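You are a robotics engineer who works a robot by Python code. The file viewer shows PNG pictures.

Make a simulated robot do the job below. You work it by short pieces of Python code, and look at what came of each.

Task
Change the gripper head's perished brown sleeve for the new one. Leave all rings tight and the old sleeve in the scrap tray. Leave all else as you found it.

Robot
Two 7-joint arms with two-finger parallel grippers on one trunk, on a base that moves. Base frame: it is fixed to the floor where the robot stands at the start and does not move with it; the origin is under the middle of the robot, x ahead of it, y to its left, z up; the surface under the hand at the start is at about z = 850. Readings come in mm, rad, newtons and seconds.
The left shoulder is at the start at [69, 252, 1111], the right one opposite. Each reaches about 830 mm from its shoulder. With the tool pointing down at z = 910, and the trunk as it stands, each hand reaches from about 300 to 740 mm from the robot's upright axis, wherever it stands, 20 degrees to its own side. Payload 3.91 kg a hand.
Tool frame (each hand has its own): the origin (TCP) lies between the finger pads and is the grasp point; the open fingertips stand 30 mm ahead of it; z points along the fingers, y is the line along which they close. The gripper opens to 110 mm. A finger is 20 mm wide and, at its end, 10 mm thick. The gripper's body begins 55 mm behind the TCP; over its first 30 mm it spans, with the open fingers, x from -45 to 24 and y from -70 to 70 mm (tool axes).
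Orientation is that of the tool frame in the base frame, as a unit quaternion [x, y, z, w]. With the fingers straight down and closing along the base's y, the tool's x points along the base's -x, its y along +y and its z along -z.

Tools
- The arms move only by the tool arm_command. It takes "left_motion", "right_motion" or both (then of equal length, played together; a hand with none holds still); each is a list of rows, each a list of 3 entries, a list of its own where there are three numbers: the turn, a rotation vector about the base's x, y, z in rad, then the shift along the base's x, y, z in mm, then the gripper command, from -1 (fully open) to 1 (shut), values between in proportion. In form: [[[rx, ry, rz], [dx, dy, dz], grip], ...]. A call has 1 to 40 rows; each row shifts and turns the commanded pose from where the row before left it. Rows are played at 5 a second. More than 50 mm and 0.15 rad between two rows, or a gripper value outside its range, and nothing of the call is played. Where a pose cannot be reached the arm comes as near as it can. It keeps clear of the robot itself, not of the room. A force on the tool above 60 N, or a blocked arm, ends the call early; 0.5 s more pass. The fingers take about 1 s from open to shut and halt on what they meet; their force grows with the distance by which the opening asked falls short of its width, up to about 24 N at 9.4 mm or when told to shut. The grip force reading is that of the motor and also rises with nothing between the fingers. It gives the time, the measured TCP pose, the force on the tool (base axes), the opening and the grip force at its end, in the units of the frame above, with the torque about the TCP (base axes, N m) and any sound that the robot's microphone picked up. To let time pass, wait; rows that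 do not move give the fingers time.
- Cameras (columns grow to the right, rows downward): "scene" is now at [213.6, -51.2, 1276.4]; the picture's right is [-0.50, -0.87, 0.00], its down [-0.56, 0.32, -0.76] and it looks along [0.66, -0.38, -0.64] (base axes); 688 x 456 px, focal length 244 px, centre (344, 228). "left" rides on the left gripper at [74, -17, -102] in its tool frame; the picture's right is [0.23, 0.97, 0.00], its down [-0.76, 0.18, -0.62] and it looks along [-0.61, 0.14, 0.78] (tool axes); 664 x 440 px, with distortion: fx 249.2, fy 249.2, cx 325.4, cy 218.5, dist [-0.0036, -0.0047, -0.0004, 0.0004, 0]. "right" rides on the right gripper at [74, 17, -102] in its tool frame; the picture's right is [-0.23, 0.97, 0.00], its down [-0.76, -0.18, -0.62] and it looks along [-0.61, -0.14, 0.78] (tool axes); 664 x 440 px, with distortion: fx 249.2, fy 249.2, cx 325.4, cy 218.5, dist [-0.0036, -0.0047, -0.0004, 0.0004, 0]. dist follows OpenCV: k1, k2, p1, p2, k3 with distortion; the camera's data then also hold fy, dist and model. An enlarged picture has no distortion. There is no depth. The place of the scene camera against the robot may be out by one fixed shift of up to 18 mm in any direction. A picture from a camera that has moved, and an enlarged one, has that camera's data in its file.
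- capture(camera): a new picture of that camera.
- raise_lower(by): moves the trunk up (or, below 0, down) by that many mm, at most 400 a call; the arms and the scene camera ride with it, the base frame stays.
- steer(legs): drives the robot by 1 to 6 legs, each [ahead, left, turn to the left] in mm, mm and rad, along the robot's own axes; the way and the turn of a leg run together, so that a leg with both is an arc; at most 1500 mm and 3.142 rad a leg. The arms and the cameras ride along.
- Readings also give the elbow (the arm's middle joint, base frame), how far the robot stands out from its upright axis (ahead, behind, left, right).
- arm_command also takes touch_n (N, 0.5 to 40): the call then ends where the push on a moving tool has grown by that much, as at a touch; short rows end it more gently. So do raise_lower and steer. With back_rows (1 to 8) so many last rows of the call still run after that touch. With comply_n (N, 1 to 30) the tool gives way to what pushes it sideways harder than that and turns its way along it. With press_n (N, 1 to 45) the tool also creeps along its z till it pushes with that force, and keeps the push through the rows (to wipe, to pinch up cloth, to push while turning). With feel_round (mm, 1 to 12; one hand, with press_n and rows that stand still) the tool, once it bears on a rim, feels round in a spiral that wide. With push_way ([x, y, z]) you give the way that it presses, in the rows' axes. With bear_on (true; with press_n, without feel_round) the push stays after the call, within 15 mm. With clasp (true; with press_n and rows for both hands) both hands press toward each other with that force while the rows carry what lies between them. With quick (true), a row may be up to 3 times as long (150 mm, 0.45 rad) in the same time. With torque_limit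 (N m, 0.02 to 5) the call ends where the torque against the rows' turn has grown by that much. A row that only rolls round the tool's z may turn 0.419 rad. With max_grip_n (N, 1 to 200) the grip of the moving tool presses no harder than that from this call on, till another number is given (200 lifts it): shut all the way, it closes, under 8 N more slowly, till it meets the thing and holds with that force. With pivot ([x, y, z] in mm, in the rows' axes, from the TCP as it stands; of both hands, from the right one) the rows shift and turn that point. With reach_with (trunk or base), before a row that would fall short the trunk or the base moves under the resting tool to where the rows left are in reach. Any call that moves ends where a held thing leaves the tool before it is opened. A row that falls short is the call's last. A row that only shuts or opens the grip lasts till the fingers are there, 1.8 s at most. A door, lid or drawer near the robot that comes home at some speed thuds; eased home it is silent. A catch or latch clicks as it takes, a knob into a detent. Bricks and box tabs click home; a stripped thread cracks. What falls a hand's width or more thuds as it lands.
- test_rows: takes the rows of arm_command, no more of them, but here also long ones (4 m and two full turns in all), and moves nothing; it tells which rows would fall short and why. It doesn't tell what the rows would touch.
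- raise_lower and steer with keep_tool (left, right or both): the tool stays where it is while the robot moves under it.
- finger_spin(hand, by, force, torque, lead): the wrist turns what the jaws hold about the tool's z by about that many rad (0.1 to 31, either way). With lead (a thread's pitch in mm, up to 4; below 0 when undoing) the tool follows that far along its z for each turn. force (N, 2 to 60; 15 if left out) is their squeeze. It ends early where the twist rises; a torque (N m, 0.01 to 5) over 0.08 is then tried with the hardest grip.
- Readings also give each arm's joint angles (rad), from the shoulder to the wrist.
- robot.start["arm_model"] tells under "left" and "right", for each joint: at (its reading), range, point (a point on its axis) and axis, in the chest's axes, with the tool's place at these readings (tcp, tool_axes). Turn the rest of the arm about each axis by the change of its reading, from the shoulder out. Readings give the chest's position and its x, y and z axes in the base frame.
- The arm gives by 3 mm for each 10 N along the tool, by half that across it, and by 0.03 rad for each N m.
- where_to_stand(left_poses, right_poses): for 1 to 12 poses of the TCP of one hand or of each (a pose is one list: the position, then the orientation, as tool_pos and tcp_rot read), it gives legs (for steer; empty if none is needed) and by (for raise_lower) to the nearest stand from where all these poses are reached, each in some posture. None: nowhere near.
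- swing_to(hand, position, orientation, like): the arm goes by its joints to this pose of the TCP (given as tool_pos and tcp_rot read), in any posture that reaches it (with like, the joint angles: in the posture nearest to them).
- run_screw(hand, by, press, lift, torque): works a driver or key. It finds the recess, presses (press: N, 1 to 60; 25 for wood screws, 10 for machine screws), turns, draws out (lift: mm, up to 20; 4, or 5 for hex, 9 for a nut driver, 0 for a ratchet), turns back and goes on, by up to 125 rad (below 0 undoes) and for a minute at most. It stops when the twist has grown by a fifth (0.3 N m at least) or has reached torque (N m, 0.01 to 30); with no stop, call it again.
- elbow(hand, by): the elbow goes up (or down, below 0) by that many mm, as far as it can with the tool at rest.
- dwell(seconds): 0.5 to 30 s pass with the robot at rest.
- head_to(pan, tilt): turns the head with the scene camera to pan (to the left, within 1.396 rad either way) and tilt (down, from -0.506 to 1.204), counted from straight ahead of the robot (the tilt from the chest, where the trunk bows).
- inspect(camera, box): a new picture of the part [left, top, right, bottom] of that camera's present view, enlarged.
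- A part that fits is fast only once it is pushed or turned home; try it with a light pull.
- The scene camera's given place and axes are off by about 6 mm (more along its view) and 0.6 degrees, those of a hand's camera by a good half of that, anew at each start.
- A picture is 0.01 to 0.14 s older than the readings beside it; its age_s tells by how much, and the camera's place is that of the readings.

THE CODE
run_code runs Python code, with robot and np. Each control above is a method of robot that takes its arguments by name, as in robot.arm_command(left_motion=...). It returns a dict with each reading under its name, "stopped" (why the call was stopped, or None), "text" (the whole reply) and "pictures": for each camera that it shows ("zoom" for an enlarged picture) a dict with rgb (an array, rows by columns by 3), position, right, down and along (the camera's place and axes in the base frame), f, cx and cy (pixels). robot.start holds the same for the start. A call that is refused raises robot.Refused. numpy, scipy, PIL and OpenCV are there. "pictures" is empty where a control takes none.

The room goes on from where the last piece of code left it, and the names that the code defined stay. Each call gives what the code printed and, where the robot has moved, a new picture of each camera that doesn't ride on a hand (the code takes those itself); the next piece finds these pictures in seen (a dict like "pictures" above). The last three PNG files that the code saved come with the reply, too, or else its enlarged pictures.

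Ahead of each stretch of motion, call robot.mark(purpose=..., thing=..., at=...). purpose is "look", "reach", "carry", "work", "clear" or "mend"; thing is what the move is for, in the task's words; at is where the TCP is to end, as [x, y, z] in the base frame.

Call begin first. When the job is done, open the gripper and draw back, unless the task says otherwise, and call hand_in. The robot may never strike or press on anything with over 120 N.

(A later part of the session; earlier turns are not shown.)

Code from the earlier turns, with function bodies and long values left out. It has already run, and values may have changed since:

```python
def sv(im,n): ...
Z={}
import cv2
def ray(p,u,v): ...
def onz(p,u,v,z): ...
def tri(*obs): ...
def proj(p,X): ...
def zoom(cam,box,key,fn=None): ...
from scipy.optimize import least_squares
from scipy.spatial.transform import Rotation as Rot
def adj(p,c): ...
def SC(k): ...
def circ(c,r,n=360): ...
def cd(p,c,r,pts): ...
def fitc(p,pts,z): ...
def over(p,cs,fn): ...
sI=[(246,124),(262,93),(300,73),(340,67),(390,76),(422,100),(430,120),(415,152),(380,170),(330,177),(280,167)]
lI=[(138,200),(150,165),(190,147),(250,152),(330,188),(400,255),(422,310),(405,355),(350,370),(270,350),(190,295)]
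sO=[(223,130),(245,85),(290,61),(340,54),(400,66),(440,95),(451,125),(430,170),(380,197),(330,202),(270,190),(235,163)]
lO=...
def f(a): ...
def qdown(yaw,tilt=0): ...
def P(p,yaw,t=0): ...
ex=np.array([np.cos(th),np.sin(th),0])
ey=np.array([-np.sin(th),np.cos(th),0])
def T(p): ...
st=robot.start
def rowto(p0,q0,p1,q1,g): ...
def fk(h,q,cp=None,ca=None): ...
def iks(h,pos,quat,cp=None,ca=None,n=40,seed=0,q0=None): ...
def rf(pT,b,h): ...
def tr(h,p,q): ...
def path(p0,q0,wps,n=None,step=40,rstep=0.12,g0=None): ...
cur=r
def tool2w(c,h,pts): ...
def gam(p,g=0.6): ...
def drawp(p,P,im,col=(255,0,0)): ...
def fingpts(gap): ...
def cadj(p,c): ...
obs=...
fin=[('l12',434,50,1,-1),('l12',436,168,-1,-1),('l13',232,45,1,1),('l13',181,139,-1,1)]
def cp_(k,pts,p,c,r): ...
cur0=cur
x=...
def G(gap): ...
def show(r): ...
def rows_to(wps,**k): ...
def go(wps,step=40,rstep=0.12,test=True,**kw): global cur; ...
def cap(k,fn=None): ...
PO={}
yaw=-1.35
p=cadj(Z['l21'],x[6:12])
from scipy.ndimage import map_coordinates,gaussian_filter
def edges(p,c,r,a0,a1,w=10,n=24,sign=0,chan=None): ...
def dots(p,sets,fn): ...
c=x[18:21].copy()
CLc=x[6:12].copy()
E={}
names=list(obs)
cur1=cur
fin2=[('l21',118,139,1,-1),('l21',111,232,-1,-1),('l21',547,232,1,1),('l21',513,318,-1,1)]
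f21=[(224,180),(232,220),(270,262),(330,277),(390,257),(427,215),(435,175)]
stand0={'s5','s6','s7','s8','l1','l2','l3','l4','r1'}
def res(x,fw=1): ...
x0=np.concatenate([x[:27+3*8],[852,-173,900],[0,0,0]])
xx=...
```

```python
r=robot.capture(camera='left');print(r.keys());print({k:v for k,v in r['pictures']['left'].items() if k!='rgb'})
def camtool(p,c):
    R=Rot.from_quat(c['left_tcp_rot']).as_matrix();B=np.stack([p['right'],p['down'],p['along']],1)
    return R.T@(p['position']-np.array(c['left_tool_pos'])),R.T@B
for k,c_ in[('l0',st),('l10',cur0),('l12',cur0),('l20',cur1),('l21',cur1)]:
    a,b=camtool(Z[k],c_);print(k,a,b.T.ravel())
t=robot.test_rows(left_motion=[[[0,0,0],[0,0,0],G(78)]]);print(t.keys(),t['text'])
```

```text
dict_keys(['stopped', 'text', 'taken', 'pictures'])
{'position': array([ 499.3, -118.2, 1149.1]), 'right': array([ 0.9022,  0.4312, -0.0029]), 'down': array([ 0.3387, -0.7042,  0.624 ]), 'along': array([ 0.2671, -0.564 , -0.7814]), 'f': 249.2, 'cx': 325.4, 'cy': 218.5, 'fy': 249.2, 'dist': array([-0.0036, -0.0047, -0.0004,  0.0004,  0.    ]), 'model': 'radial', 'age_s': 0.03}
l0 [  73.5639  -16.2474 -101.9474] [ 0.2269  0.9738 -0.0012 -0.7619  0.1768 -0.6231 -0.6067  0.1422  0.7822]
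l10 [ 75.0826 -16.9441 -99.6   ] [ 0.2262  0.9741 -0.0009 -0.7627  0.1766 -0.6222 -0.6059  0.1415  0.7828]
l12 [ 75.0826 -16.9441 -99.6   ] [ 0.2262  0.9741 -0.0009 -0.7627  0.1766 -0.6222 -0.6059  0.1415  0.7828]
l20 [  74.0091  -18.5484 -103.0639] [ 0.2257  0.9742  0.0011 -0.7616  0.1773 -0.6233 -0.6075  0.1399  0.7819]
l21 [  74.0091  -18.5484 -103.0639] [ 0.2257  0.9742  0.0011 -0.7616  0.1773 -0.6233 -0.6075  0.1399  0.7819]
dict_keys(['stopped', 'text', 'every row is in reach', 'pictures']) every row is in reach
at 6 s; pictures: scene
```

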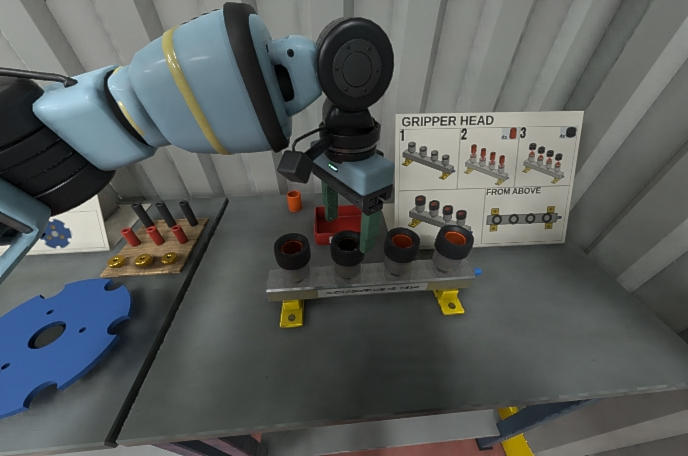

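```python
HE_p=np.array([74.1,-17.1,-101.8]);HE_B=np.array([[0.2262,0.9741,0],[-0.762,0.177,-0.623],[-0.6067,0.141,0.7823]]).T
U,_,Vt=np.linalg.svd(HE_B);HE_B=U@Vt
def intool(p):
    q=dict(p);q['position']=HE_p.copy();q['right'],q['down'],q['along']=HE_B.T;return q
def toolpose(p):
    B=np.stack([p['right'],p['down'],p['along']],1);R=B@HE_B.T;return p['position']-R@HE_p,R
grp={'l1':0,'l2':0,'l3':0,'l4':0,'l11':1,'l15':1,'l16':1,'l21':2,'l22':2,'r1':3,'s12':4}
obs.pop('new');names=list(obs);NP=27+3*len(names)
def res(x,fw=1):
    C=dict(s=x[:6],l=x[6:12],r=x[12:18]);o=[];N=x[NP:].reshape(-1,6)
    o+=list(C['s'][:3]/10)+list(C['s'][3:]/0.008)+list((N/np.array([.8,.8,.8,.001,.001,.001])).ravel())
    for k in 'lr': o+=list(C[k][:3]/3)+list(C[k][3:]/0.005)
    def g(k): return adj(cadj(Z[k],C[k[0]]),N[grp.get(k,5)])
    for i,n in enumerate(names):
        X=x[27+3*i:30+3*i]
        for k,u,v in obs[n]:
            p=g(k);o+=list((proj(p,X)[0]-[u,v])/p['f']/(0.004 if n[:2]=='sl' else 0.0015))
    c=x[18:21]
    for k,pts,rr in[('s8',sI,x[21]),('l4',lI,x[21]),('s8',sO,x[22]),('l4',lO,x[22]),('l11',E['l11'],x[22]),('l21',E['l21'],x[22]),('l21',f21,x[21])]:
        o+=list(np.array(cp_(k,pts,g(k),c,rr))/0.003)
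    w,hy,tz=x[23:26];o+=[(w-9.5)/0.7,(hy-55.5)/1,(tz-30)/1,x[26]]
    for F,dg in[(fin,0),(fin2,(77.8-110)/2)]:
      for k,u,v,sx,sy in F:
        p=cadj(intool(Z[k]),C['l']);o+=list(fw*(proj(p,[[sx*w,sy*(hy+dg),tz]])[0]-[u,v])/p['f']/0.003)
    return np.array(o)
x0=np.concatenate([xx[:NP],np.zeros(36)])
for fw in(0,1):
    s=least_squares(res,x0,args=(fw,),x_scale='jac');xb=s.x
    print(fw,s.cost,'\n',xb[:18].reshape(3,6),'\n',xb[18:27],xb[NP:].reshape(-1,6)[:,:3].round(1).tolist())
    print(res(xb,1)[-16:].round(2))
    tp,tR=toolpose(adj(Z['l21'],xb[NP+12:NP+18]));print('tool',tp,'ring-tool world',xb[18:21]-tp,'in tool',tR.T@(xb[18:21]-tp))
    print('bolts',xb[27:33].round(1))
```

```text
0 17.510284198064372 
 [[ 3.1381  6.3652 -3.3915 -0.0038 -0.0042 -0.0045]
 [ 0.4381  2.1501 -1.9487  0.     -0.001   0.0025]
 [-0.8244 -1.6488  2.1021 -0.0003 -0.0024  0.0014]] 
 [ 530.5313 -186.1924  998.711    21.6072   27.2829    9.5      55.5      30.       -0.    ] [[-0.2, -0.1, -0.4], [0.5, -0.0, 0.6], [-0.2, 0.1, -0.1], [-0.0, -0.1, -0.2], [-0.1, 0.2, -0.3], [0.1, -0.2, 0.3]]
[ 1.59  1.93  1.14  2.13  0.28  1.69  0.46  2.66  1.67  3.08  1.81  3.48  0.08  1.69 -0.8  -0.23]
tool [ 531.6209 -186.9862 1047.3355] ring-tool world [ -1.0896   0.7938 -48.6245] in tool [ 1.1055 -0.7677 48.6238]
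bolts [ 522.8  -72.   861.6  423.1 -352.2  862.1]
1 21.76910671522126 
 [[ 3.0067  5.463  -4.1648 -0.0035 -0.0044 -0.0053]
 [ 0.8342  3.1241 -2.7187  0.0002 -0.0013  0.0015]
 [-0.8257 -0.9487  1.8481 -0.0008 -0.0019  0.001 ]] 
 [ 530.9288 -186.1202  999.819    21.626    27.3079    9.5205   56.1546   30.2158   -0.    ] [[-0.3, -0.1, -0.4], [0.5, -0.1, 0.7], [-0.2, 0.3, -0.1], [0.0, -0.1, -0.1], [-0.1, 0.2, -0.3], [0.1, -0.2, 0.3]]
[ 0.09 -0.48 -0.27 -0.24  0.17 -0.    0.4   0.95 -0.05  0.7   0.21  1.13  0.18 -0.01 -0.67 -1.95]
tool [ 531.6321 -186.8353 1047.274 ] ring-tool world [ -0.7033   0.7151 -47.455 ] in tool [ 0.9408 -0.411  47.4538]
bolts [ 523.2  -72.   862.5  423.5 -352.3  863.4]
at 6 s; pictures: none, as the robot has not moved
```

```python
CLc=xb[6:12].copy();CSc=xb[:6].copy()
def rel(rows,**kw):
    global cur
    cur=robot.arm_command(left_motion=rows,**kw);show(cur);return cur
z3=[0,0,0]
robot.mark(purpose='reach',thing="ring over the brown sleeve",at=[531,-186.1,1005.5])
rel([[z3,[-0.8,0.75,-18],G(74)],[z3,[0,0,-16],G(70)],[z3,[0,0,-8],G(66)],[z3,z3,1],[z3,z3,1],[z3,z3,1]])
cap('l30','a.png')
zoom('left',[235,115,415,245],'l31');sv(gam(Z['l31']),'b.png')
zoom('scene',[290,195,410,295],'s31');sv(gam(Z['s31']),'c.png')
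print(toolpose(Z['l30'])[0])
```

```text
stop None t 8.3 pos [532.7, -186.5, 1005.3] rot [0.626, 0.78, 0.0, 0.0] F [3.2, 1.2, 0.0] M [0.0, -0.05, -0.05] gap 56.1 gf 23.8
  q [2.238, 0.312, -1.513, 1.627, 1.728, -1.67, 0.522] elbow [596.6, 113.5, 1160.0] chest [136.4, 12.7, 1118.5]
[ 531.9179 -185.5218 1005.3466]
at 8 s; pictures: scene, a.png, b.png, c.png
```

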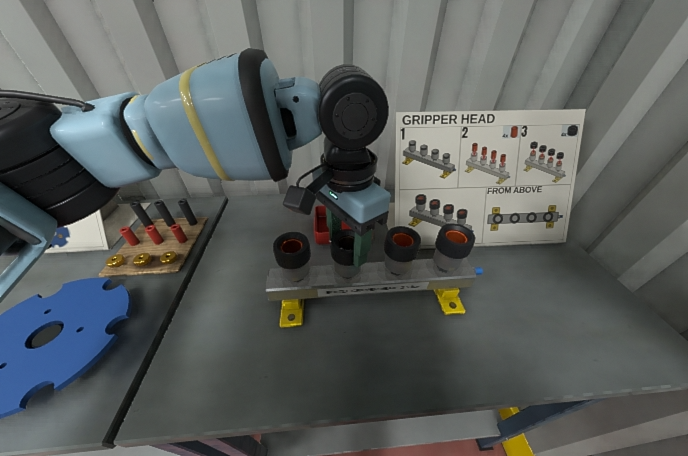

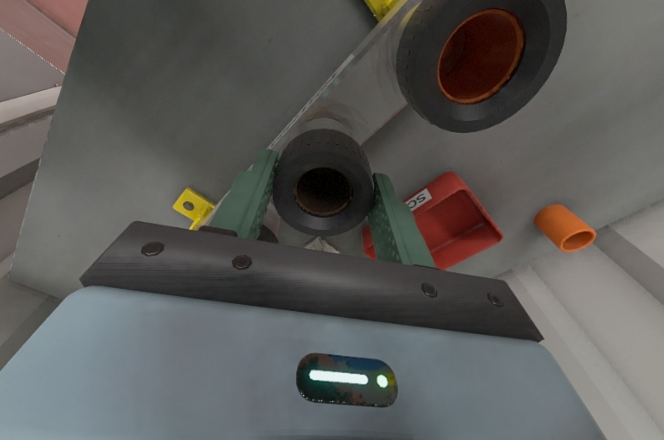

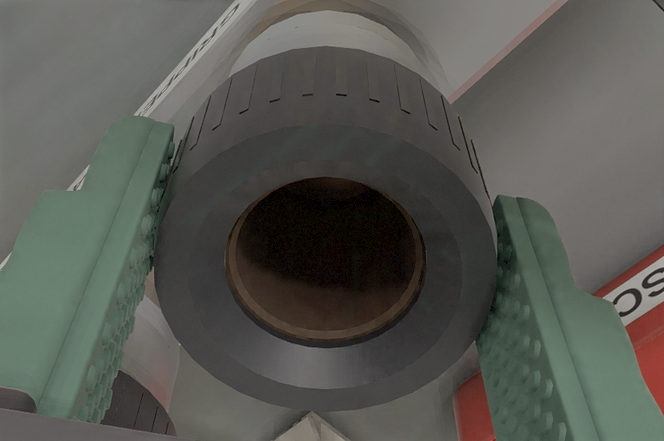

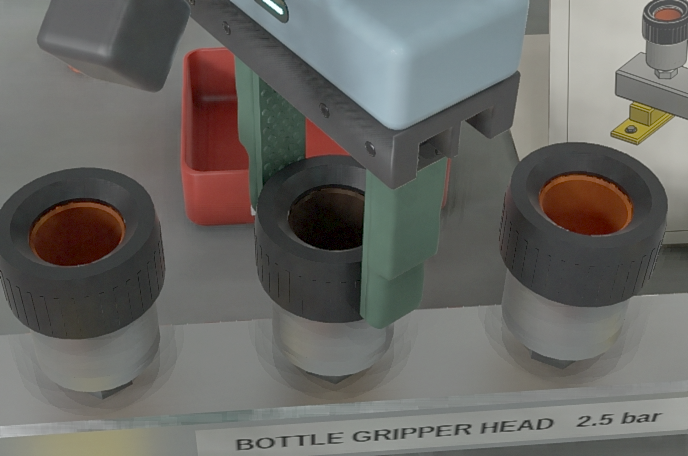

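```python
def fitcirc(p,pts,c0,r,freez=True):
    f=lambda a:np.array(cp_(0,pts,p,a if freez else [a[0],a[1],c0[2]],r))*p['f']
    s=least_squares(f,c0 if freez else c0[:2],diff_step=None,x_scale=1.0);return s.x,float(np.std(s.fun))
def ringintool(k,c0=(0,0,6),fn=None,a0=25,a1=155,w=16,sign=1):
    p=cadj(intool(Z[k]),CLc);e=edges(p,np.array(c0,float),27.3,a0,a1,w=w,sign=sign)
    c,sd=fitcirc(p,e,list(c0),27.3)
    if fn: dots(p,[e,proj(p,circ(c,27.3,60)),proj(p,circ(c,21.6,60))],fn)
    return c,sd
print(ringintool('l31',fn='a.png',a0=40,a1=150))
```

```text
(array([-5.7467,  0.5652, 11.2965]), 2.652608187875339)
at 8 s; pictures: a.png
```

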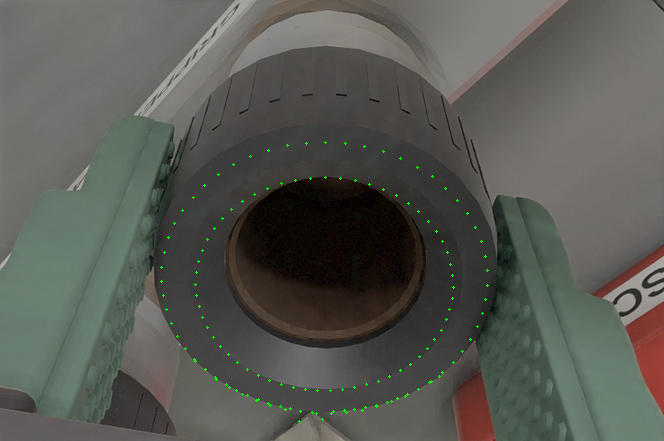

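```python
def fitcirc(p,pts,c0,r,freez=True):
    f=lambda a:np.array(cp_(0,pts,p,a if freez else [a[0],a[1],c0[2]],r))*p['f']
    s=least_squares(f,np.array(c0 if freez else c0[:2],float)+0.01,loss='cauchy',f_scale=1.0);return s.x,float(np.median(np.abs(s.fun)))
def ringintool(k,c0=(0,0,6),fn=None,r=27.3):
    p=cadj(intool(Z[k]),CLc);c=np.array(c0,float)
    for w in(12,5):
        e=np.r_[edges(p,c,r,30,150,w=w,sign=1,n=30),edges(p,c,r,200,340,w=w,sign=-1,n=30)]
        c,sd=fitcirc(p,e,c,r)
    if fn: dots(p,[e,proj(p,circ(c,21.6,60))],fn)
    return c,sd
print(ringintool('l31',fn='a.png'))
```

```text
(array([ 0.7274, -0.6055,  4.7144]), 0.6506493115305052)
at 8 s; pictures: a.png
```

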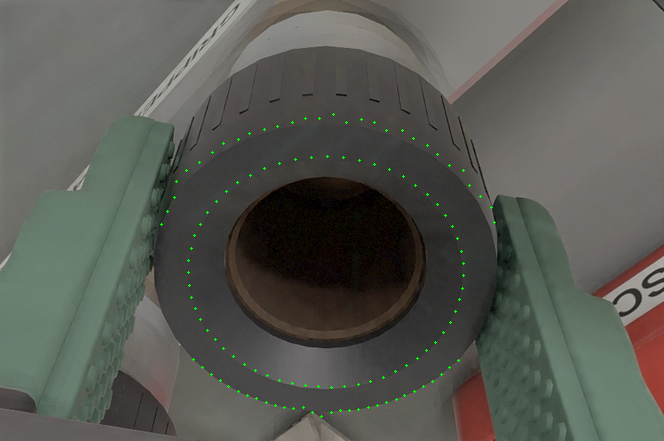

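```python
def ringintool(k,c0=(0,0,6),fn=None,r=27.3,ws=(10,4)):
    p=cadj(intool(Z[k]),CLc);c=np.array(c0,float)
    for w in ws:
        e=np.r_[edges(p,c,r,30,150,w=w,sign=1,n=30),edges(p,c,r,215,325,w=w,sign=1,n=30)]
        c,sd=fitcirc(p,e,c,r)
    if fn: dots(p,[e,proj(p,circ(c,21.6,60))],fn)
    return c,sd
print(ringintool('l31',fn='c.png'))
robot.mark(purpose='work',thing="unscrew the ring over the brown sleeve",at=[531.5,-186,1008])
cur=robot.finger_spin(hand='left',by=-6.28,force=20,torque=1.2,lead=-2);print(cur['text'])
cap('l32');zoom('left',[235,115,415,245],'l33');print(ringintool('l33',fn='a.png'),toolpose(Z['l33'])[0])
zoom('scene',[290,195,410,295],'s33');sv(gam(Z['s33']),'b.png')
```

```text
(array([-0.7617, -0.3969,  6.2657]), 0.24199105977392324)
t: 40.2
left_tool_pos: [533.3, -187.8, 1009.2]
left_tcp_rot: [0.625, 0.781, 0.0, 0.0]
left_wrist_force: [-0.2, 0.0, -0.1]
left_mean force: [0.0, -0.08, -0.14]
left_moment: [0.01, 0.01, 0.01]
left_finger_gap: 70.9
left_finger_force: 0.1
left_joint angles: [2.033, 0.265, -1.23, 1.616, 1.538, -1.901, 0.534]
left_elbow: [595.5, 99.1, 1100.6]
right_tool_pos: [167.2, -471.2, 1178.1]
right_tcp_rot: [0.272, 0.962, -0.001, 0.001]
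right_wrist_force: [0.0, 0.2, -0.4]
right_mean force: [-0.06, 0.1, 0.04]
right_moment: [0.03, 0.0, -0.03]
right_finger_gap: 109.8
right_finger_force: 0.1
right_joint angles: [0.632, 2.039, 0.443, 2.0, -0.887, 1.833, -2.539]
right_elbow: [-126.0, -462.4, 1269.8]
trunk travel left (down, up): [-371.0, 143.0]
robot x, y, heading: [94.2, 41.0, -0.548]
stands out: [552.0, 301.0, 381.0, 623.0]
chest position: [136.1, 12.3, 1115.9]
chest axes: [[0.7439, -0.456, -0.4886], [0.5226, 0.8526, 0.0], [0.4166, -0.2554, 0.8725]]
head pan, tilt: [0.12, 0.723]
fingers rolled: -6.283
strokes: 4
(array([ 0.6931, -0.4235,  6.5845]), 0.2414651940530791) [ 532.3301 -188.7073 1007.7976]
at 40 s; pictures: scene, c.png, a.png, b.png
```

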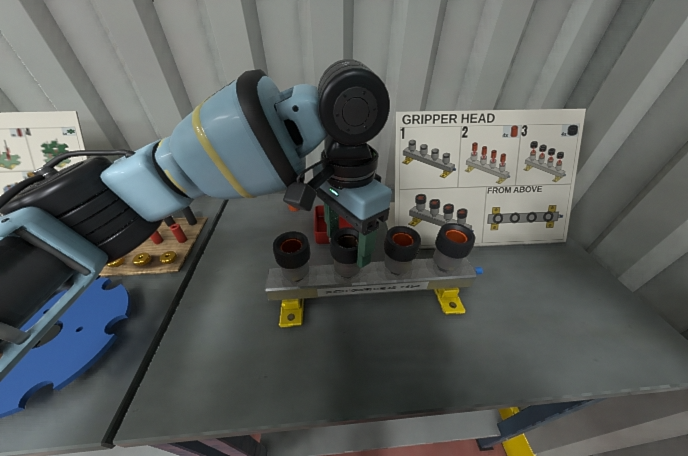

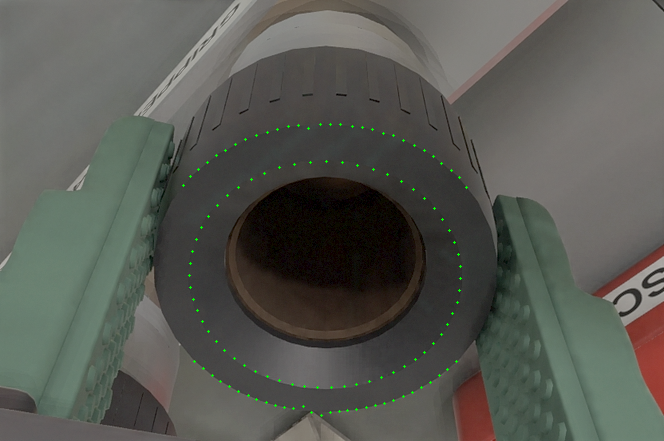

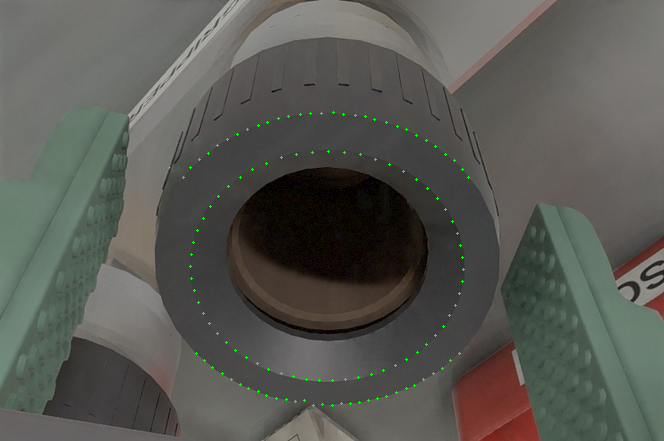

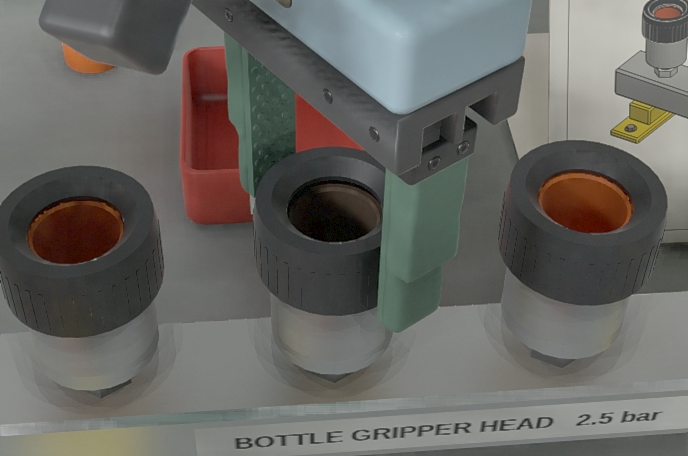

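```python
cur=robot.finger_spin(hand='left',by=-22,force=20,torque=1.2,lead=-2.5);print(cur['text'])
cap('l34');zoom('left',[235,115,415,245],'l35');print(ringintool('l35',fn='a.png'),toolpose(Z['l35'])[0])
zoom('scene',[290,195,410,295],'s35');sv(gam(Z['s35']),'b.png')
```

```text
t: 96.3
left_tool_pos: [533.2, -186.8, 1021.8]
left_tcp_rot: [-0.365, 0.931, -0.004, -0.003]
left_wrist_force: [0.3, -1.0, 0.5]
left_moment: [0.0, 0.05, 0.0]
left_finger_gap: 56.0
left_finger_force: 17.9
left_joint angles: [1.977, 0.25, -1.155, 1.613, 1.491, -1.957, 2.627]
left_elbow: [592.4, 96.1, 1096.5]
right_tool_pos: [167.3, -471.2, 1178.0]
right_tcp_rot: [0.272, 0.962, -0.001, 0.001]
right_wrist_force: [-0.2, 0.0, 0.4]
right_moment: [-0.02, -0.02, 0.03]
right_finger_gap: 109.8
right_finger_force: 0.1
right_joint angles: [0.62, 2.028, 0.433, 2.016, -0.899, 1.819, -2.534]
right_elbow: [-126.6, -464.9, 1276.0]
trunk travel left (down, up): [-377.0, 138.0]
robot x, y, heading: [94.2, 41.0, -0.548]
stands out: [555.0, 298.0, 378.0, 625.0]
chest position: [135.6, 13.3, 1122.5]
chest axes: [[0.7478, -0.4584, -0.4802], [0.5226, 0.8526, 0.0], [0.4094, -0.2509, 0.8772]]
head pan, tilt: [0.12, 0.723]
fingers rolled: -14.661
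strokes: 6
stopped: it has come off its thread and is still held
(array([ 1.0962, -0.6208,  6.1913]), 0.5360786084264328) [ 534.0041 -187.6456 1020.5024]
at 96 s; pictures: scene, a.png, b.png
```

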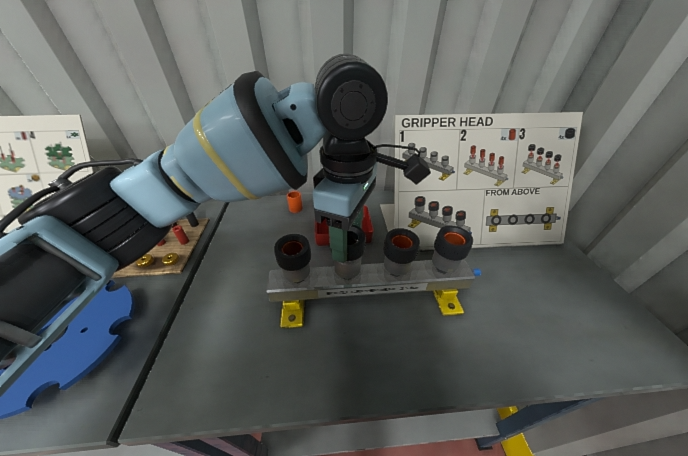

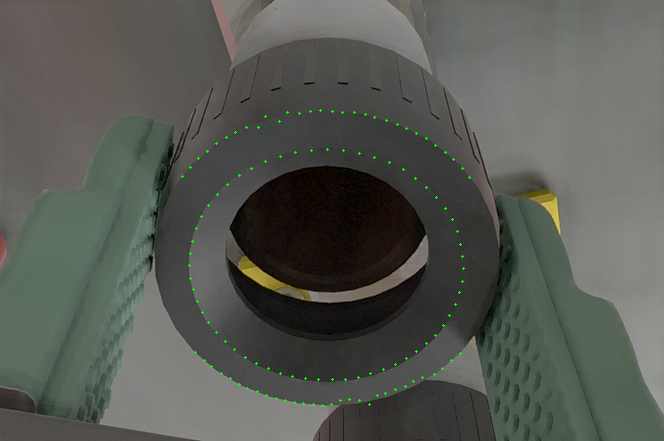

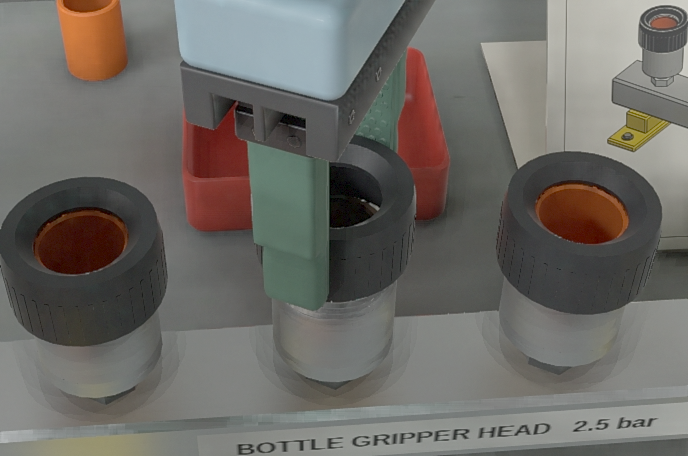

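```python
def W(xt,yt,z): return (xt*ex+yt*ey+np.array([0,0,z])).round(1)
off=cur
p0=np.array(cur['left_tool_pos']);q0=cur['left_tcp_rot'];spot=W(447,100,0)
wps=[(p0+[0,0,24],q0,1,2),(W(535,25,1052),qdown(0.47),1,2),(W(480,72,1046),qdown(0.05),1,3),(W(453,95,1015),qdown(-0.23),1,2),(W(447,100,945),qdown(-0.5),1,2),(W(447,100,897),qdown(-0.6),1,2)]
print(robot.test_rows(left_motion=rows_to(wps+[(W(447,100,880),qdown(-0.6),1,2)]))['text'])
for a in iks('left',W(447,100,887),qdown(-0.6),cur['chest position'],cur['chest axes'],n=10,q0=cur['left_joint angles']): print(a[0].round(2),round(a[1],2),T(a[2]))
```

```text
every row is in reach
[ 1.74  0.58 -1.36  2.26  1.37 -1.76  1.58] 0.24 [ 498.  400. 1024.]
[ 1.49  0.5  -1.1   2.26  1.26 -2.    1.52] 0.01 [475. 383. 957.]
at 96 s; pictures: scene
```

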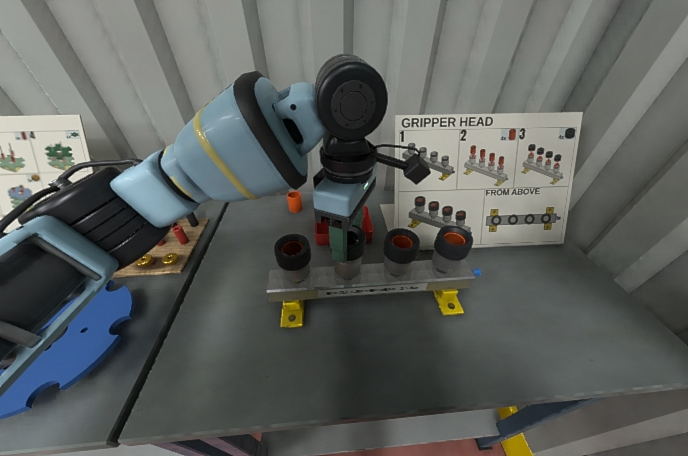

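```python
print('wheel',T(tri((cadj(Z['sc'],CSc),40,322),(cadj(Z['sc2'],CSc),111,120),(cadj(Z['sc3'],CSc),45,335))[0]))
robot.mark(purpose='carry',thing="ring, to the table",at=W(447,100,887).tolist())
wps[-1]=(W(447,100,920),qdown(-0.6),1,1)
go(wps)
print(T(np.array(cur['left_elbow'])))
cap('l36','a.png');zoom('left',[235,115,415,245],'l37');print(ringintool('l37',fn='b.png'),toolpose(Z['l37'])[0])
zoom('scene',[305,205,390,290],'s37');sv(gam(Z['s37']),'c.png')
```

```text
wheel [503. 495. 886.]
stop None t 99.2 pos [455.9, -58.3, 919.5] rot [0.294, 0.956, 0.001, -0.001] F [0.1, -0.1, 0.1] M [0.01, 0.04, 0.02] gap 56.4 gf 24.1
  q [1.988, 0.593, -1.484, 2.264, 1.539, -1.646, 1.62] elbow [617.5, 203.9, 1085.2] chest [135.5, 13.1, 1120.2]
[ 511.  402. 1085.]
(array([ 1.143 , -0.5887,  6.0001]), 0.269368191622106) [454.9186 -59.5053 918.5269]
at 99 s; pictures: scene, a.png, b.png, c.png
```

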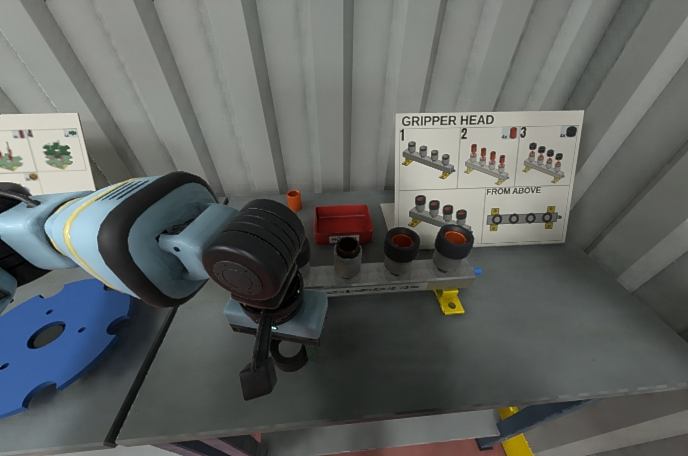

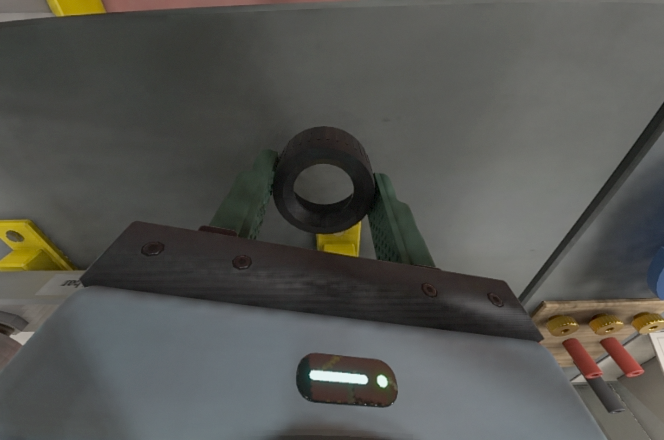

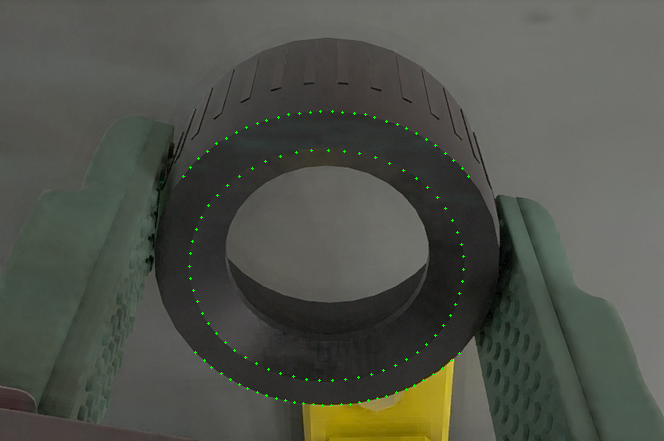

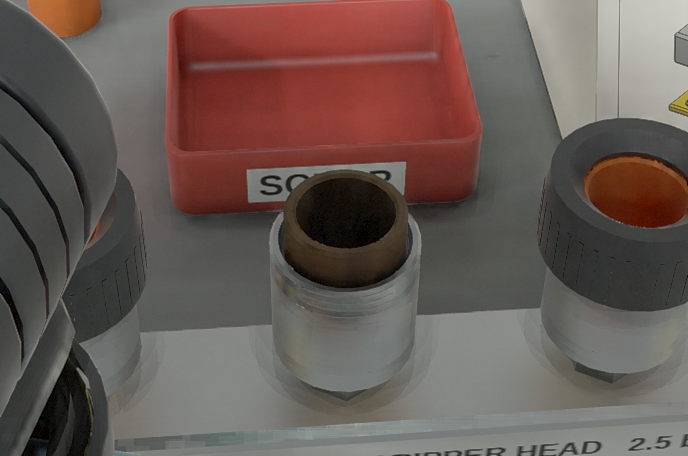

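```python
rel([[z3,[0,0,-22],1]])
rel([[z3,[0,0,-3],1]]*7,touch_n=3)
print(toolpose(robot.capture(camera='left')['pictures']['left'])[0])
p=cadj(Z['s37'],CSc)
top=[(283,211),(300,181),(345,169),(390,181),(408,210),(390,243),(345,256),(300,243)]
for z in(990,993,996): print('sleeve',fitc(p,top,z))
rim=[(271,235),(285,270),(315,286),(346,291),(385,284),(410,262),(421,232)]
for z in(976,979,982): print('rim',fitc(p,rim,z))
```

```text
stop None t 99.9 pos [454.1, -58.9, 897.4] rot [0.294, 0.956, 0.001, -0.001] F [-0.7, 0.1, -0.6] M [-0.03, 0.0, 0.01] gap 56.4 gf 23.5
  q [1.944, 0.595, -1.518, 2.262, 1.475, -1.623, 1.614] elbow [615.1, 203.8, 1074.6] chest [135.5, 13.3, 1120.2]
stop stopped in row 6 (left hand): the force on the tool changed by as much as was asked; the commanded pose now lies on the row's line, as far along as the tool got t 101.5 pos [453.9, -57.7, 886.7] rot [0.294, 0.956, 0.001, -0.001] F [0.5, -0.2, 0.3] M [0.01, 0.01, 0.01] gap 56.4 gf 23.4
  q [1.923, 0.597, -1.534, 2.26, 1.445, -1.613, 1.611] elbow [612.8, 205.5, 1066.6] chest [135.5, 13.3, 1120.2]
[454.8575 -58.1354 886.6882]
sleeve (array([ 534.6, -187.6,  990. ]), np.float64(18.79), array([ 0. ,  0.1, -0.5,  0.3,  0.2, -0.1, -0.3,  0.2]))
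sleeve (array([ 531.9, -186.4,  993. ]), np.float64(18.59), array([ 0. ,  0.1, -0.5,  0.3,  0.2, -0.1, -0.3,  0.2]))
sleeve (array([ 529.3, -185.1,  996. ]), np.float64(18.39), array([ 0. ,  0.1, -0.5,  0.3,  0.2, -0.1, -0.2,  0.2]))
rim (array([ 537.7, -189.2,  976. ]), np.float64(23.36), array([-0.2,  0.4, -0.1, -0.1,  0.3, -0.5,  0.3]))
rim (array([ 535.1, -188. ,  979. ]), np.float64(23.13), array([-0.2,  0.3, -0.1, -0.1,  0.2, -0.5,  0.3]))
rim (array([ 532.6, -186.8,  982. ]), np.float64(22.89), array([-0.2,  0.3, -0.1, -0.1,  0.2, -0.5,  0.3]))
at 102 s; pictures: scene
```

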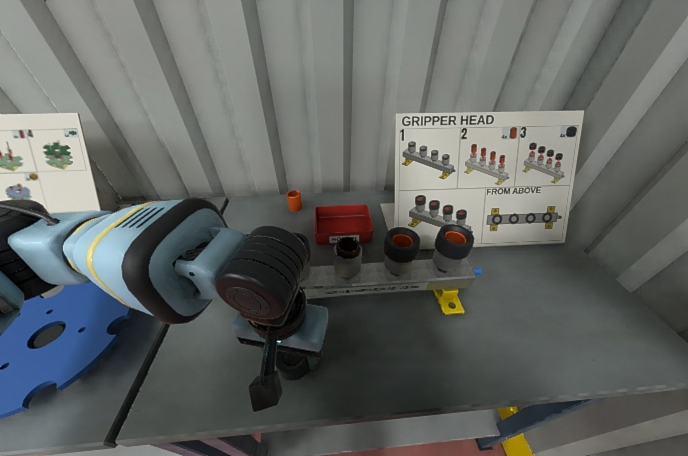

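```python
ringset=dict(p=np.array([454.4,-57.9,886.7]),q=qdown(-0.6))
cup=np.array([532.3,-187.0,0])
def C(z,d=(0,0)): return cup+[d[0],d[1],z]
robot.mark(purpose='clear',thing="ring on the table",at=[454.4,-57.9,925])
rel([[z3,z3,G(70)]])
cap('l38');zoom('left',[235,115,415,245],'l39');print(ringintool('l39'),toolpose(Z['l39'])[0])
robot.mark(purpose='reach',thing="brown sleeve",at=C(1014.5).tolist())
p0=np.array(cur['left_tool_pos'])
go([(p0+[0,0,40],qdown(-0.6),G(70),1),(W(452,95,1010),qdown(-0.6),G(64),2),(W(485,65,1048),qdown(-0.6),G(58),2),(W(535,25,1050),qdown(-0.6),G(54),2),(C(1036),qdown(-0.6),G(54),2)])
cap('l40','a.png');zoom('left',[255,110,395,215],'l41');sv(gam(Z['l41'],0.5),'b.png');print(toolpose(Z['l41'])[0])
```

```text
stop None t 102.0 pos [453.9, -57.7, 886.7] rot [0.294, 0.956, 0.001, -0.001] F [0.5, -0.1, 0.5] M [0.0, -0.04, 0.01] gap 69.9 gf 0.1
  q [1.923, 0.597, -1.534, 2.26, 1.445, -1.613, 1.611] elbow [612.8, 205.5, 1066.6] chest [135.5, 13.3, 1120.2]
(array([ 0.573 , -0.4145,  7.0272]), 0.2506158808599858) [454.8575 -58.1481 886.6882]
stop None t 104.3 pos [532.3, -188.8, 1036.2] rot [0.299, 0.954, 0.0, -0.002] F [-0.4, 0.7, -0.4] M [0.03, 0.04, 0.02] gap 54.2 gf 0.0
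  q [2.217, 0.295, -1.424, 1.588, 1.719, -1.756, 1.262] elbow [591.3, 107.1, 1164.5] chest [134.9, 13.3, 1124.1]
[ 531.9575 -188.1633 1035.9412]
at 104 s; pictures: scene, a.png, b.png
```

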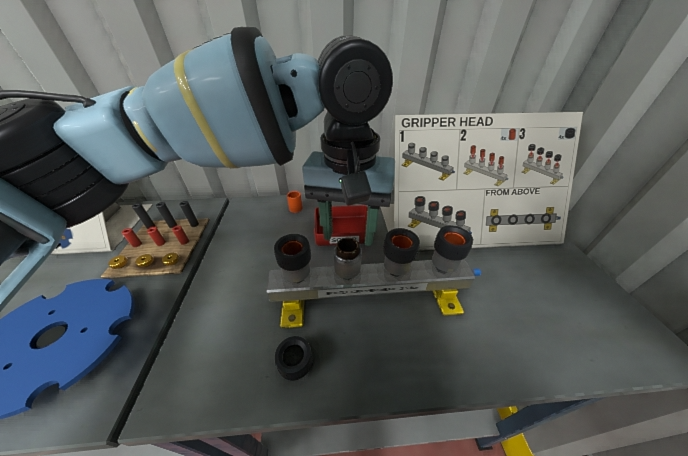

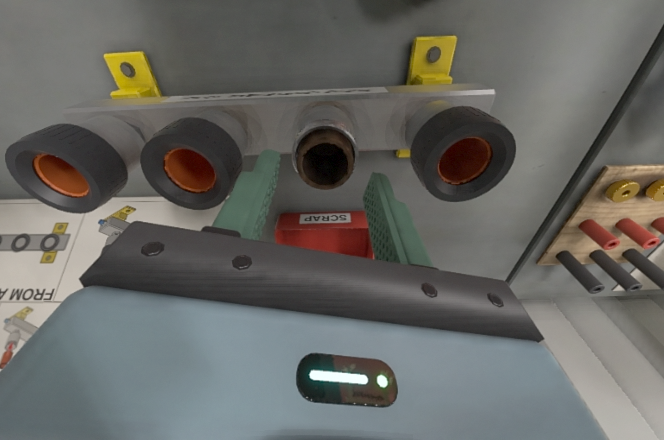

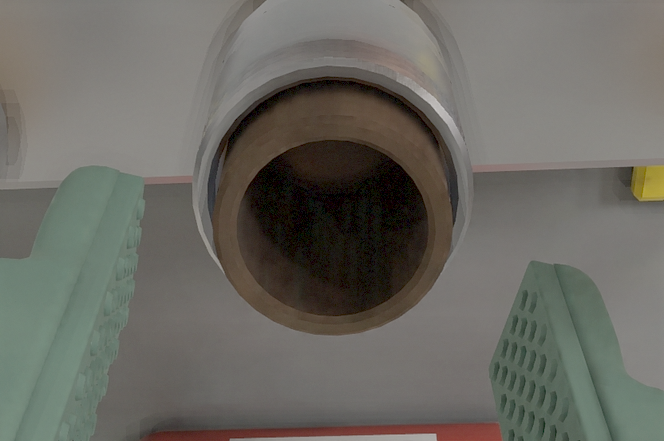

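```python
p=cadj(intool(Z['l41']),CLc)
def fitcr(p,pts,c0,r0):
    f=lambda a:np.array(cp_(0,pts,p,[a[0],a[1],c0[2]],a[2]))*p['f']
    s=least_squares(f,[c0[0]+.01,c0[1]+.01,r0],loss='cauchy');return s.x.round(2),round(float(np.median(np.abs(s.fun))),2)
si=[(236,228),(262,167),(332,140),(402,167),(428,228),(400,289),(332,316),(264,289)]
so=[(213,235),(230,283),(270,319),(332,335),(395,319),(436,280),(451,235)]
ri=[(208,205),(225,135),(270,93),(330,78),(390,92),(440,135),(458,200)]
ro=[(193,200),(212,125),(260,76),(330,58),(400,75),(455,125),(473,200),(465,235),(200,235)]
for z in(41,42.5,44): print(z,'in',fitcr(p,si,[0,0,z],15),'out',fitcr(p,so,[0,0,z],19))
for z in(52,54,56): print(z,'rim in',fitcr(p,ri,[0,0,z],20),'out',fitcr(p,ro,[0,0,z],23))
tp,tR=toolpose(Z['l41']);print(tR.T@(C(993.5)-tp))
```

```text
41 in (array([ 2.16,  0.02, 14.73]), 0.31) out (array([ 2.02,  0.05, 18.34]), 0.17)
42.5 in (array([ 1.43,  0.18, 14.88]), 0.31) out (array([ 1.29,  0.22, 18.53]), 0.17)
44 in (array([ 0.7 ,  0.35, 15.03]), 0.31) out (array([ 0.56,  0.38, 18.72]), 0.17)
52 rim in (array([ 1.79,  0.18, 20.27]), 0.25) out (array([ 2.26,  0.1 , 22.69]), 0.44)
54 rim in (array([ 0.88,  0.39, 20.52]), 0.25) out (array([ 1.36,  0.31, 22.98]), 0.44)
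56 rim in (array([-0.03,  0.59, 20.78]), 0.25) out (array([ 0.46,  0.51, 23.27]), 0.44)
[ 0.2361  1.1601 42.4432]
at 104 s; pictures: none, as the robot has not moved
```

```python
rel([[z3,[-0.2,1.1,-14],G(52)],[z3,[0,0,-8],G(48)],[z3,z3,1]])
cap('l42');zoom('left',[255,110,395,215],'l43');sv(gam(Z['l43'],0.5),'a.png');print(toolpose(Z['l43'])[0])
gripold=cur
if 33<cur['left_finger_gap']<41:
    robot.mark(purpose='work',thing="pull the brown sleeve out of its cup",at=C(1064).tolist())
    rel([[z3,[0,0,4],1],[z3,[0,0,8],1],[z3,[0,0,12],1],[z3,[0,0,13],1],[z3,[0,0,13],1]])
    cap('l44');zoom('left',[255,110,395,215],'l45');sv(gam(Z['l45'],0.5),'b.png');print(toolpose(Z['l45'])[0])
    zoom('scene',[295,185,405,290],'s45');sv(gam(Z['s45']),'c.png')
```

```text
stop None t 105.9 pos [531.6, -187.2, 1013.8] rot [0.299, 0.954, -0.001, 0.003] F [-0.4, -1.0, 0.1] M [0.01, 0.0, -0.02] gap 36.2 gf 24.0
  q [2.182, 0.307, -1.442, 1.628, 1.679, -1.724, 1.278] elbow [595.9, 112.0, 1152.5] chest [135.0, 13.4, 1124.0]
[ 531.7252 -186.5561 1014.5331]
stop None t 107.4 pos [532.2, -186.7, 1063.3] rot [0.299, 0.954, -0.001, 0.003] F [-0.4, -1.0, -0.5] M [0.01, -0.02, -0.03] gap 36.2 gf 23.9
  q [2.272, 0.291, -1.421, 1.571, 1.761, -1.773, 1.255] elbow [592.9, 109.7, 1185.1] chest [135.0, 12.9, 1125.4]
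[ 532.0803 -186.8799 1062.9847]
at 107 s; pictures: scene, a.png, b.png, c.png
```

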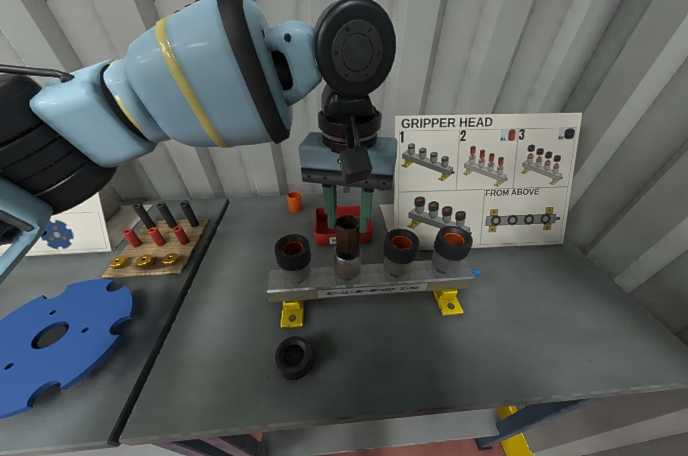

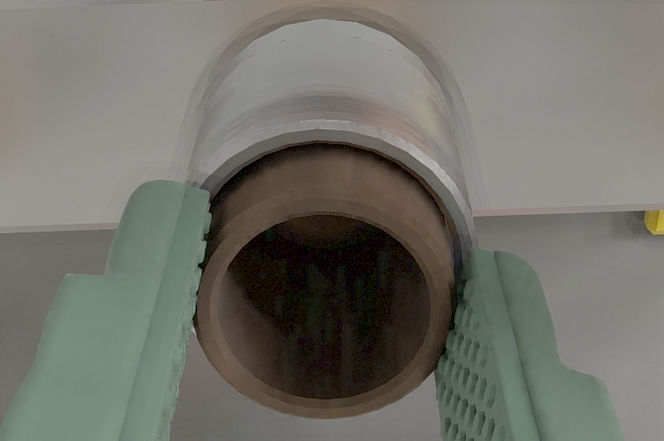

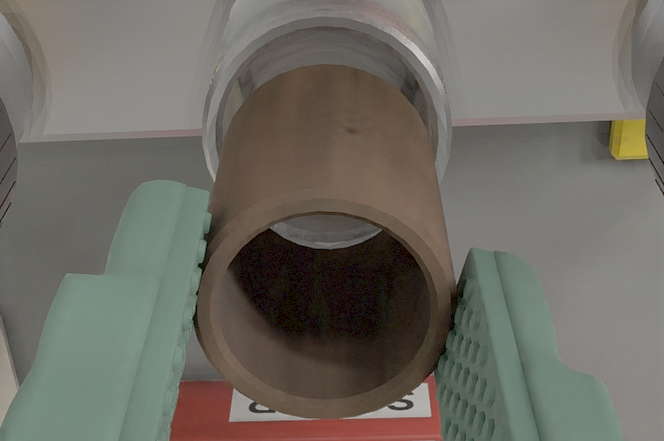

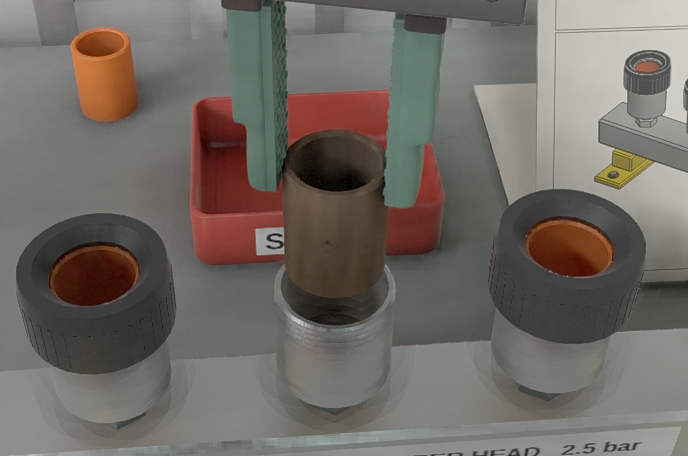

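```python
p=cadj(Z['s37'],CSc)
print('tray rim',[T(onz(p,u,v,889)) for u,v in[(170,8),(452,-4),(166,154),(484,139)]],'bottom',[T(onz(p,u,v,852)) for u,v in[(180,214),(470,200)]])
zoom('scene',[276,183,314,219],'s46');sv(gam(Z['s46'],0.9),'a.png')
tgt=W(748,22,960)
wps=[(W(600,8,1066),qdown(-0.6),1,1),(W(665,14,1052),qdown(-0.6),1,2),(W(725,20,1005),qdown(-0.6),1,2),(W(746,22,968),qdown(-0.6),1,1),(W(748,22,940),qdown(-0.6),1,1)]
print(robot.test_rows(left_motion=rows_to(wps+[(W(748,22,915),qdown(-0.6),1,2)]))['text'])
for a in iks('left',W(748,22,924),qdown(-0.6),cur['chest position'],cur['chest axes'],n=10,q0=cur['left_joint angles']): print(a[0].round(2),round(a[1],2),T(a[2]))
```

```text
tray rim [array([811.,  69., 889.]), array([810., -70., 889.]), array([705.,  69., 889.]), array([705., -69., 889.])] bottom [array([705.,  66., 852.]), array([704., -65., 852.])]
every row is in reach
[ 2.13  0.06 -1.76  0.68  1.76 -1.5   0.56] 0.46 [ 515.  224. 1130.]
[ 1.95  0.04 -1.21  0.68  1.21 -1.7   0.54] 0.31 [ 513.  221. 1086.]
at 107 s; pictures: scene, a.png
```

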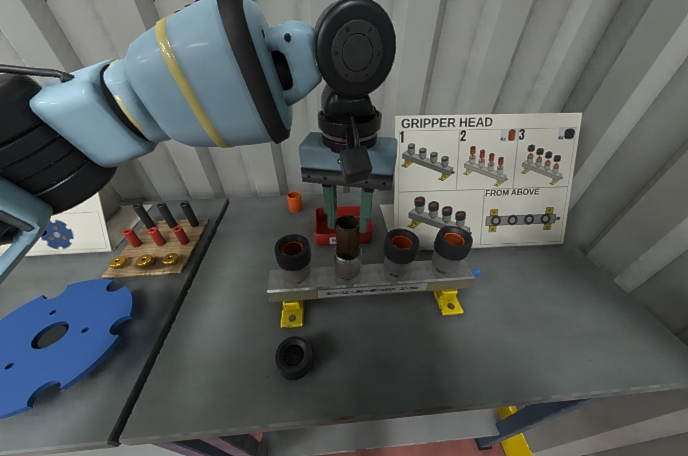

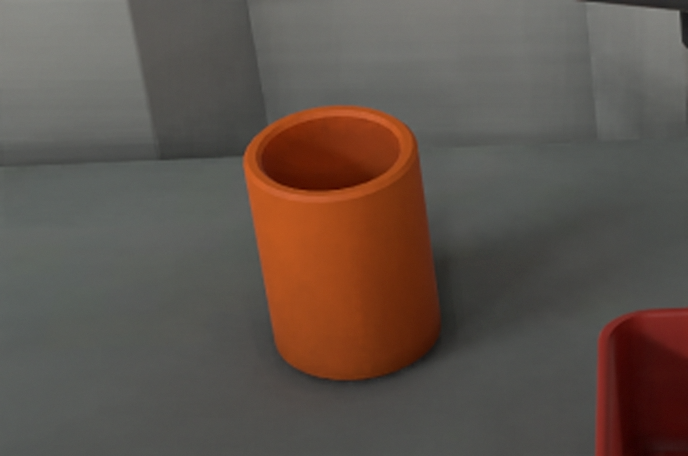

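```python
robot.mark(purpose='carry',thing="old brown sleeve, to the scrap tray",at=W(748,18,924).tolist())
wps=[(W(595,8,1067),qdown(-0.6),1,1),(W(665,13,1054),qdown(-0.6),1,2),(W(725,17,1010),qdown(-0.6),1,2),(W(745,18,975),qdown(-0.6),1,1),(W(748,18,955),qdown(-0.6),1,1)]
go(wps);e=T(np.array(cur['left_elbow']));print(e)
cap('l46','a.png')
if e[2]>1095:
    rel([[z3,[0,0,-19],1]])
    rel([[z3,[0,0,-3],1]]*7,touch_n=2.5)
    cap('l47','b.png')
```

```text
stop None t 109.1 pos [710.2, -235.3, 955.0] rot [0.295, 0.956, -0.001, -0.001] F [-0.5, 0.1, -0.3] M [0.02, 0.0, 0.03] gap 36.2 gf 24.1
  q [2.094, 0.038, -1.491, 0.637, 1.522, -1.641, 0.548] elbow [557.6, 33.2, 1124.5] chest [135.2, 12.8, 1125.4]
[ 513.  221. 1124.]
stop None t 109.8 pos [710.5, -235.8, 934.7] rot [0.295, 0.956, -0.001, -0.001] F [0.2, 0.2, 1.0] M [-0.01, 0.04, 0.01] gap 36.2 gf 23.9
  q [2.059, 0.038, -1.518, 0.635, 1.529, -1.599, 0.546] elbow [558.0, 31.2, 1117.4] chest [133.6, 14.7, 1128.7]
stop stopped in row 5 (left hand): the force on the tool changed by as much as was asked; the commanded pose now lies on the row's line, as far along as the tool got t 111.3 pos [709.8, -236.3, 925.1] rot [0.295, 0.956, -0.001, -0.001] F [-0.5, 0.0, 0.3] M [0.03, 0.01, -0.04] gap 36.2 gf 23.9
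  q [2.044, 0.04, -1.518, 0.639, 1.518, -1.585, 0.55] elbow [558.6, 34.4, 1112.1] chest [133.4, 14.9, 1128.7]
at 111 s; pictures: scene, a.png, b.png
```

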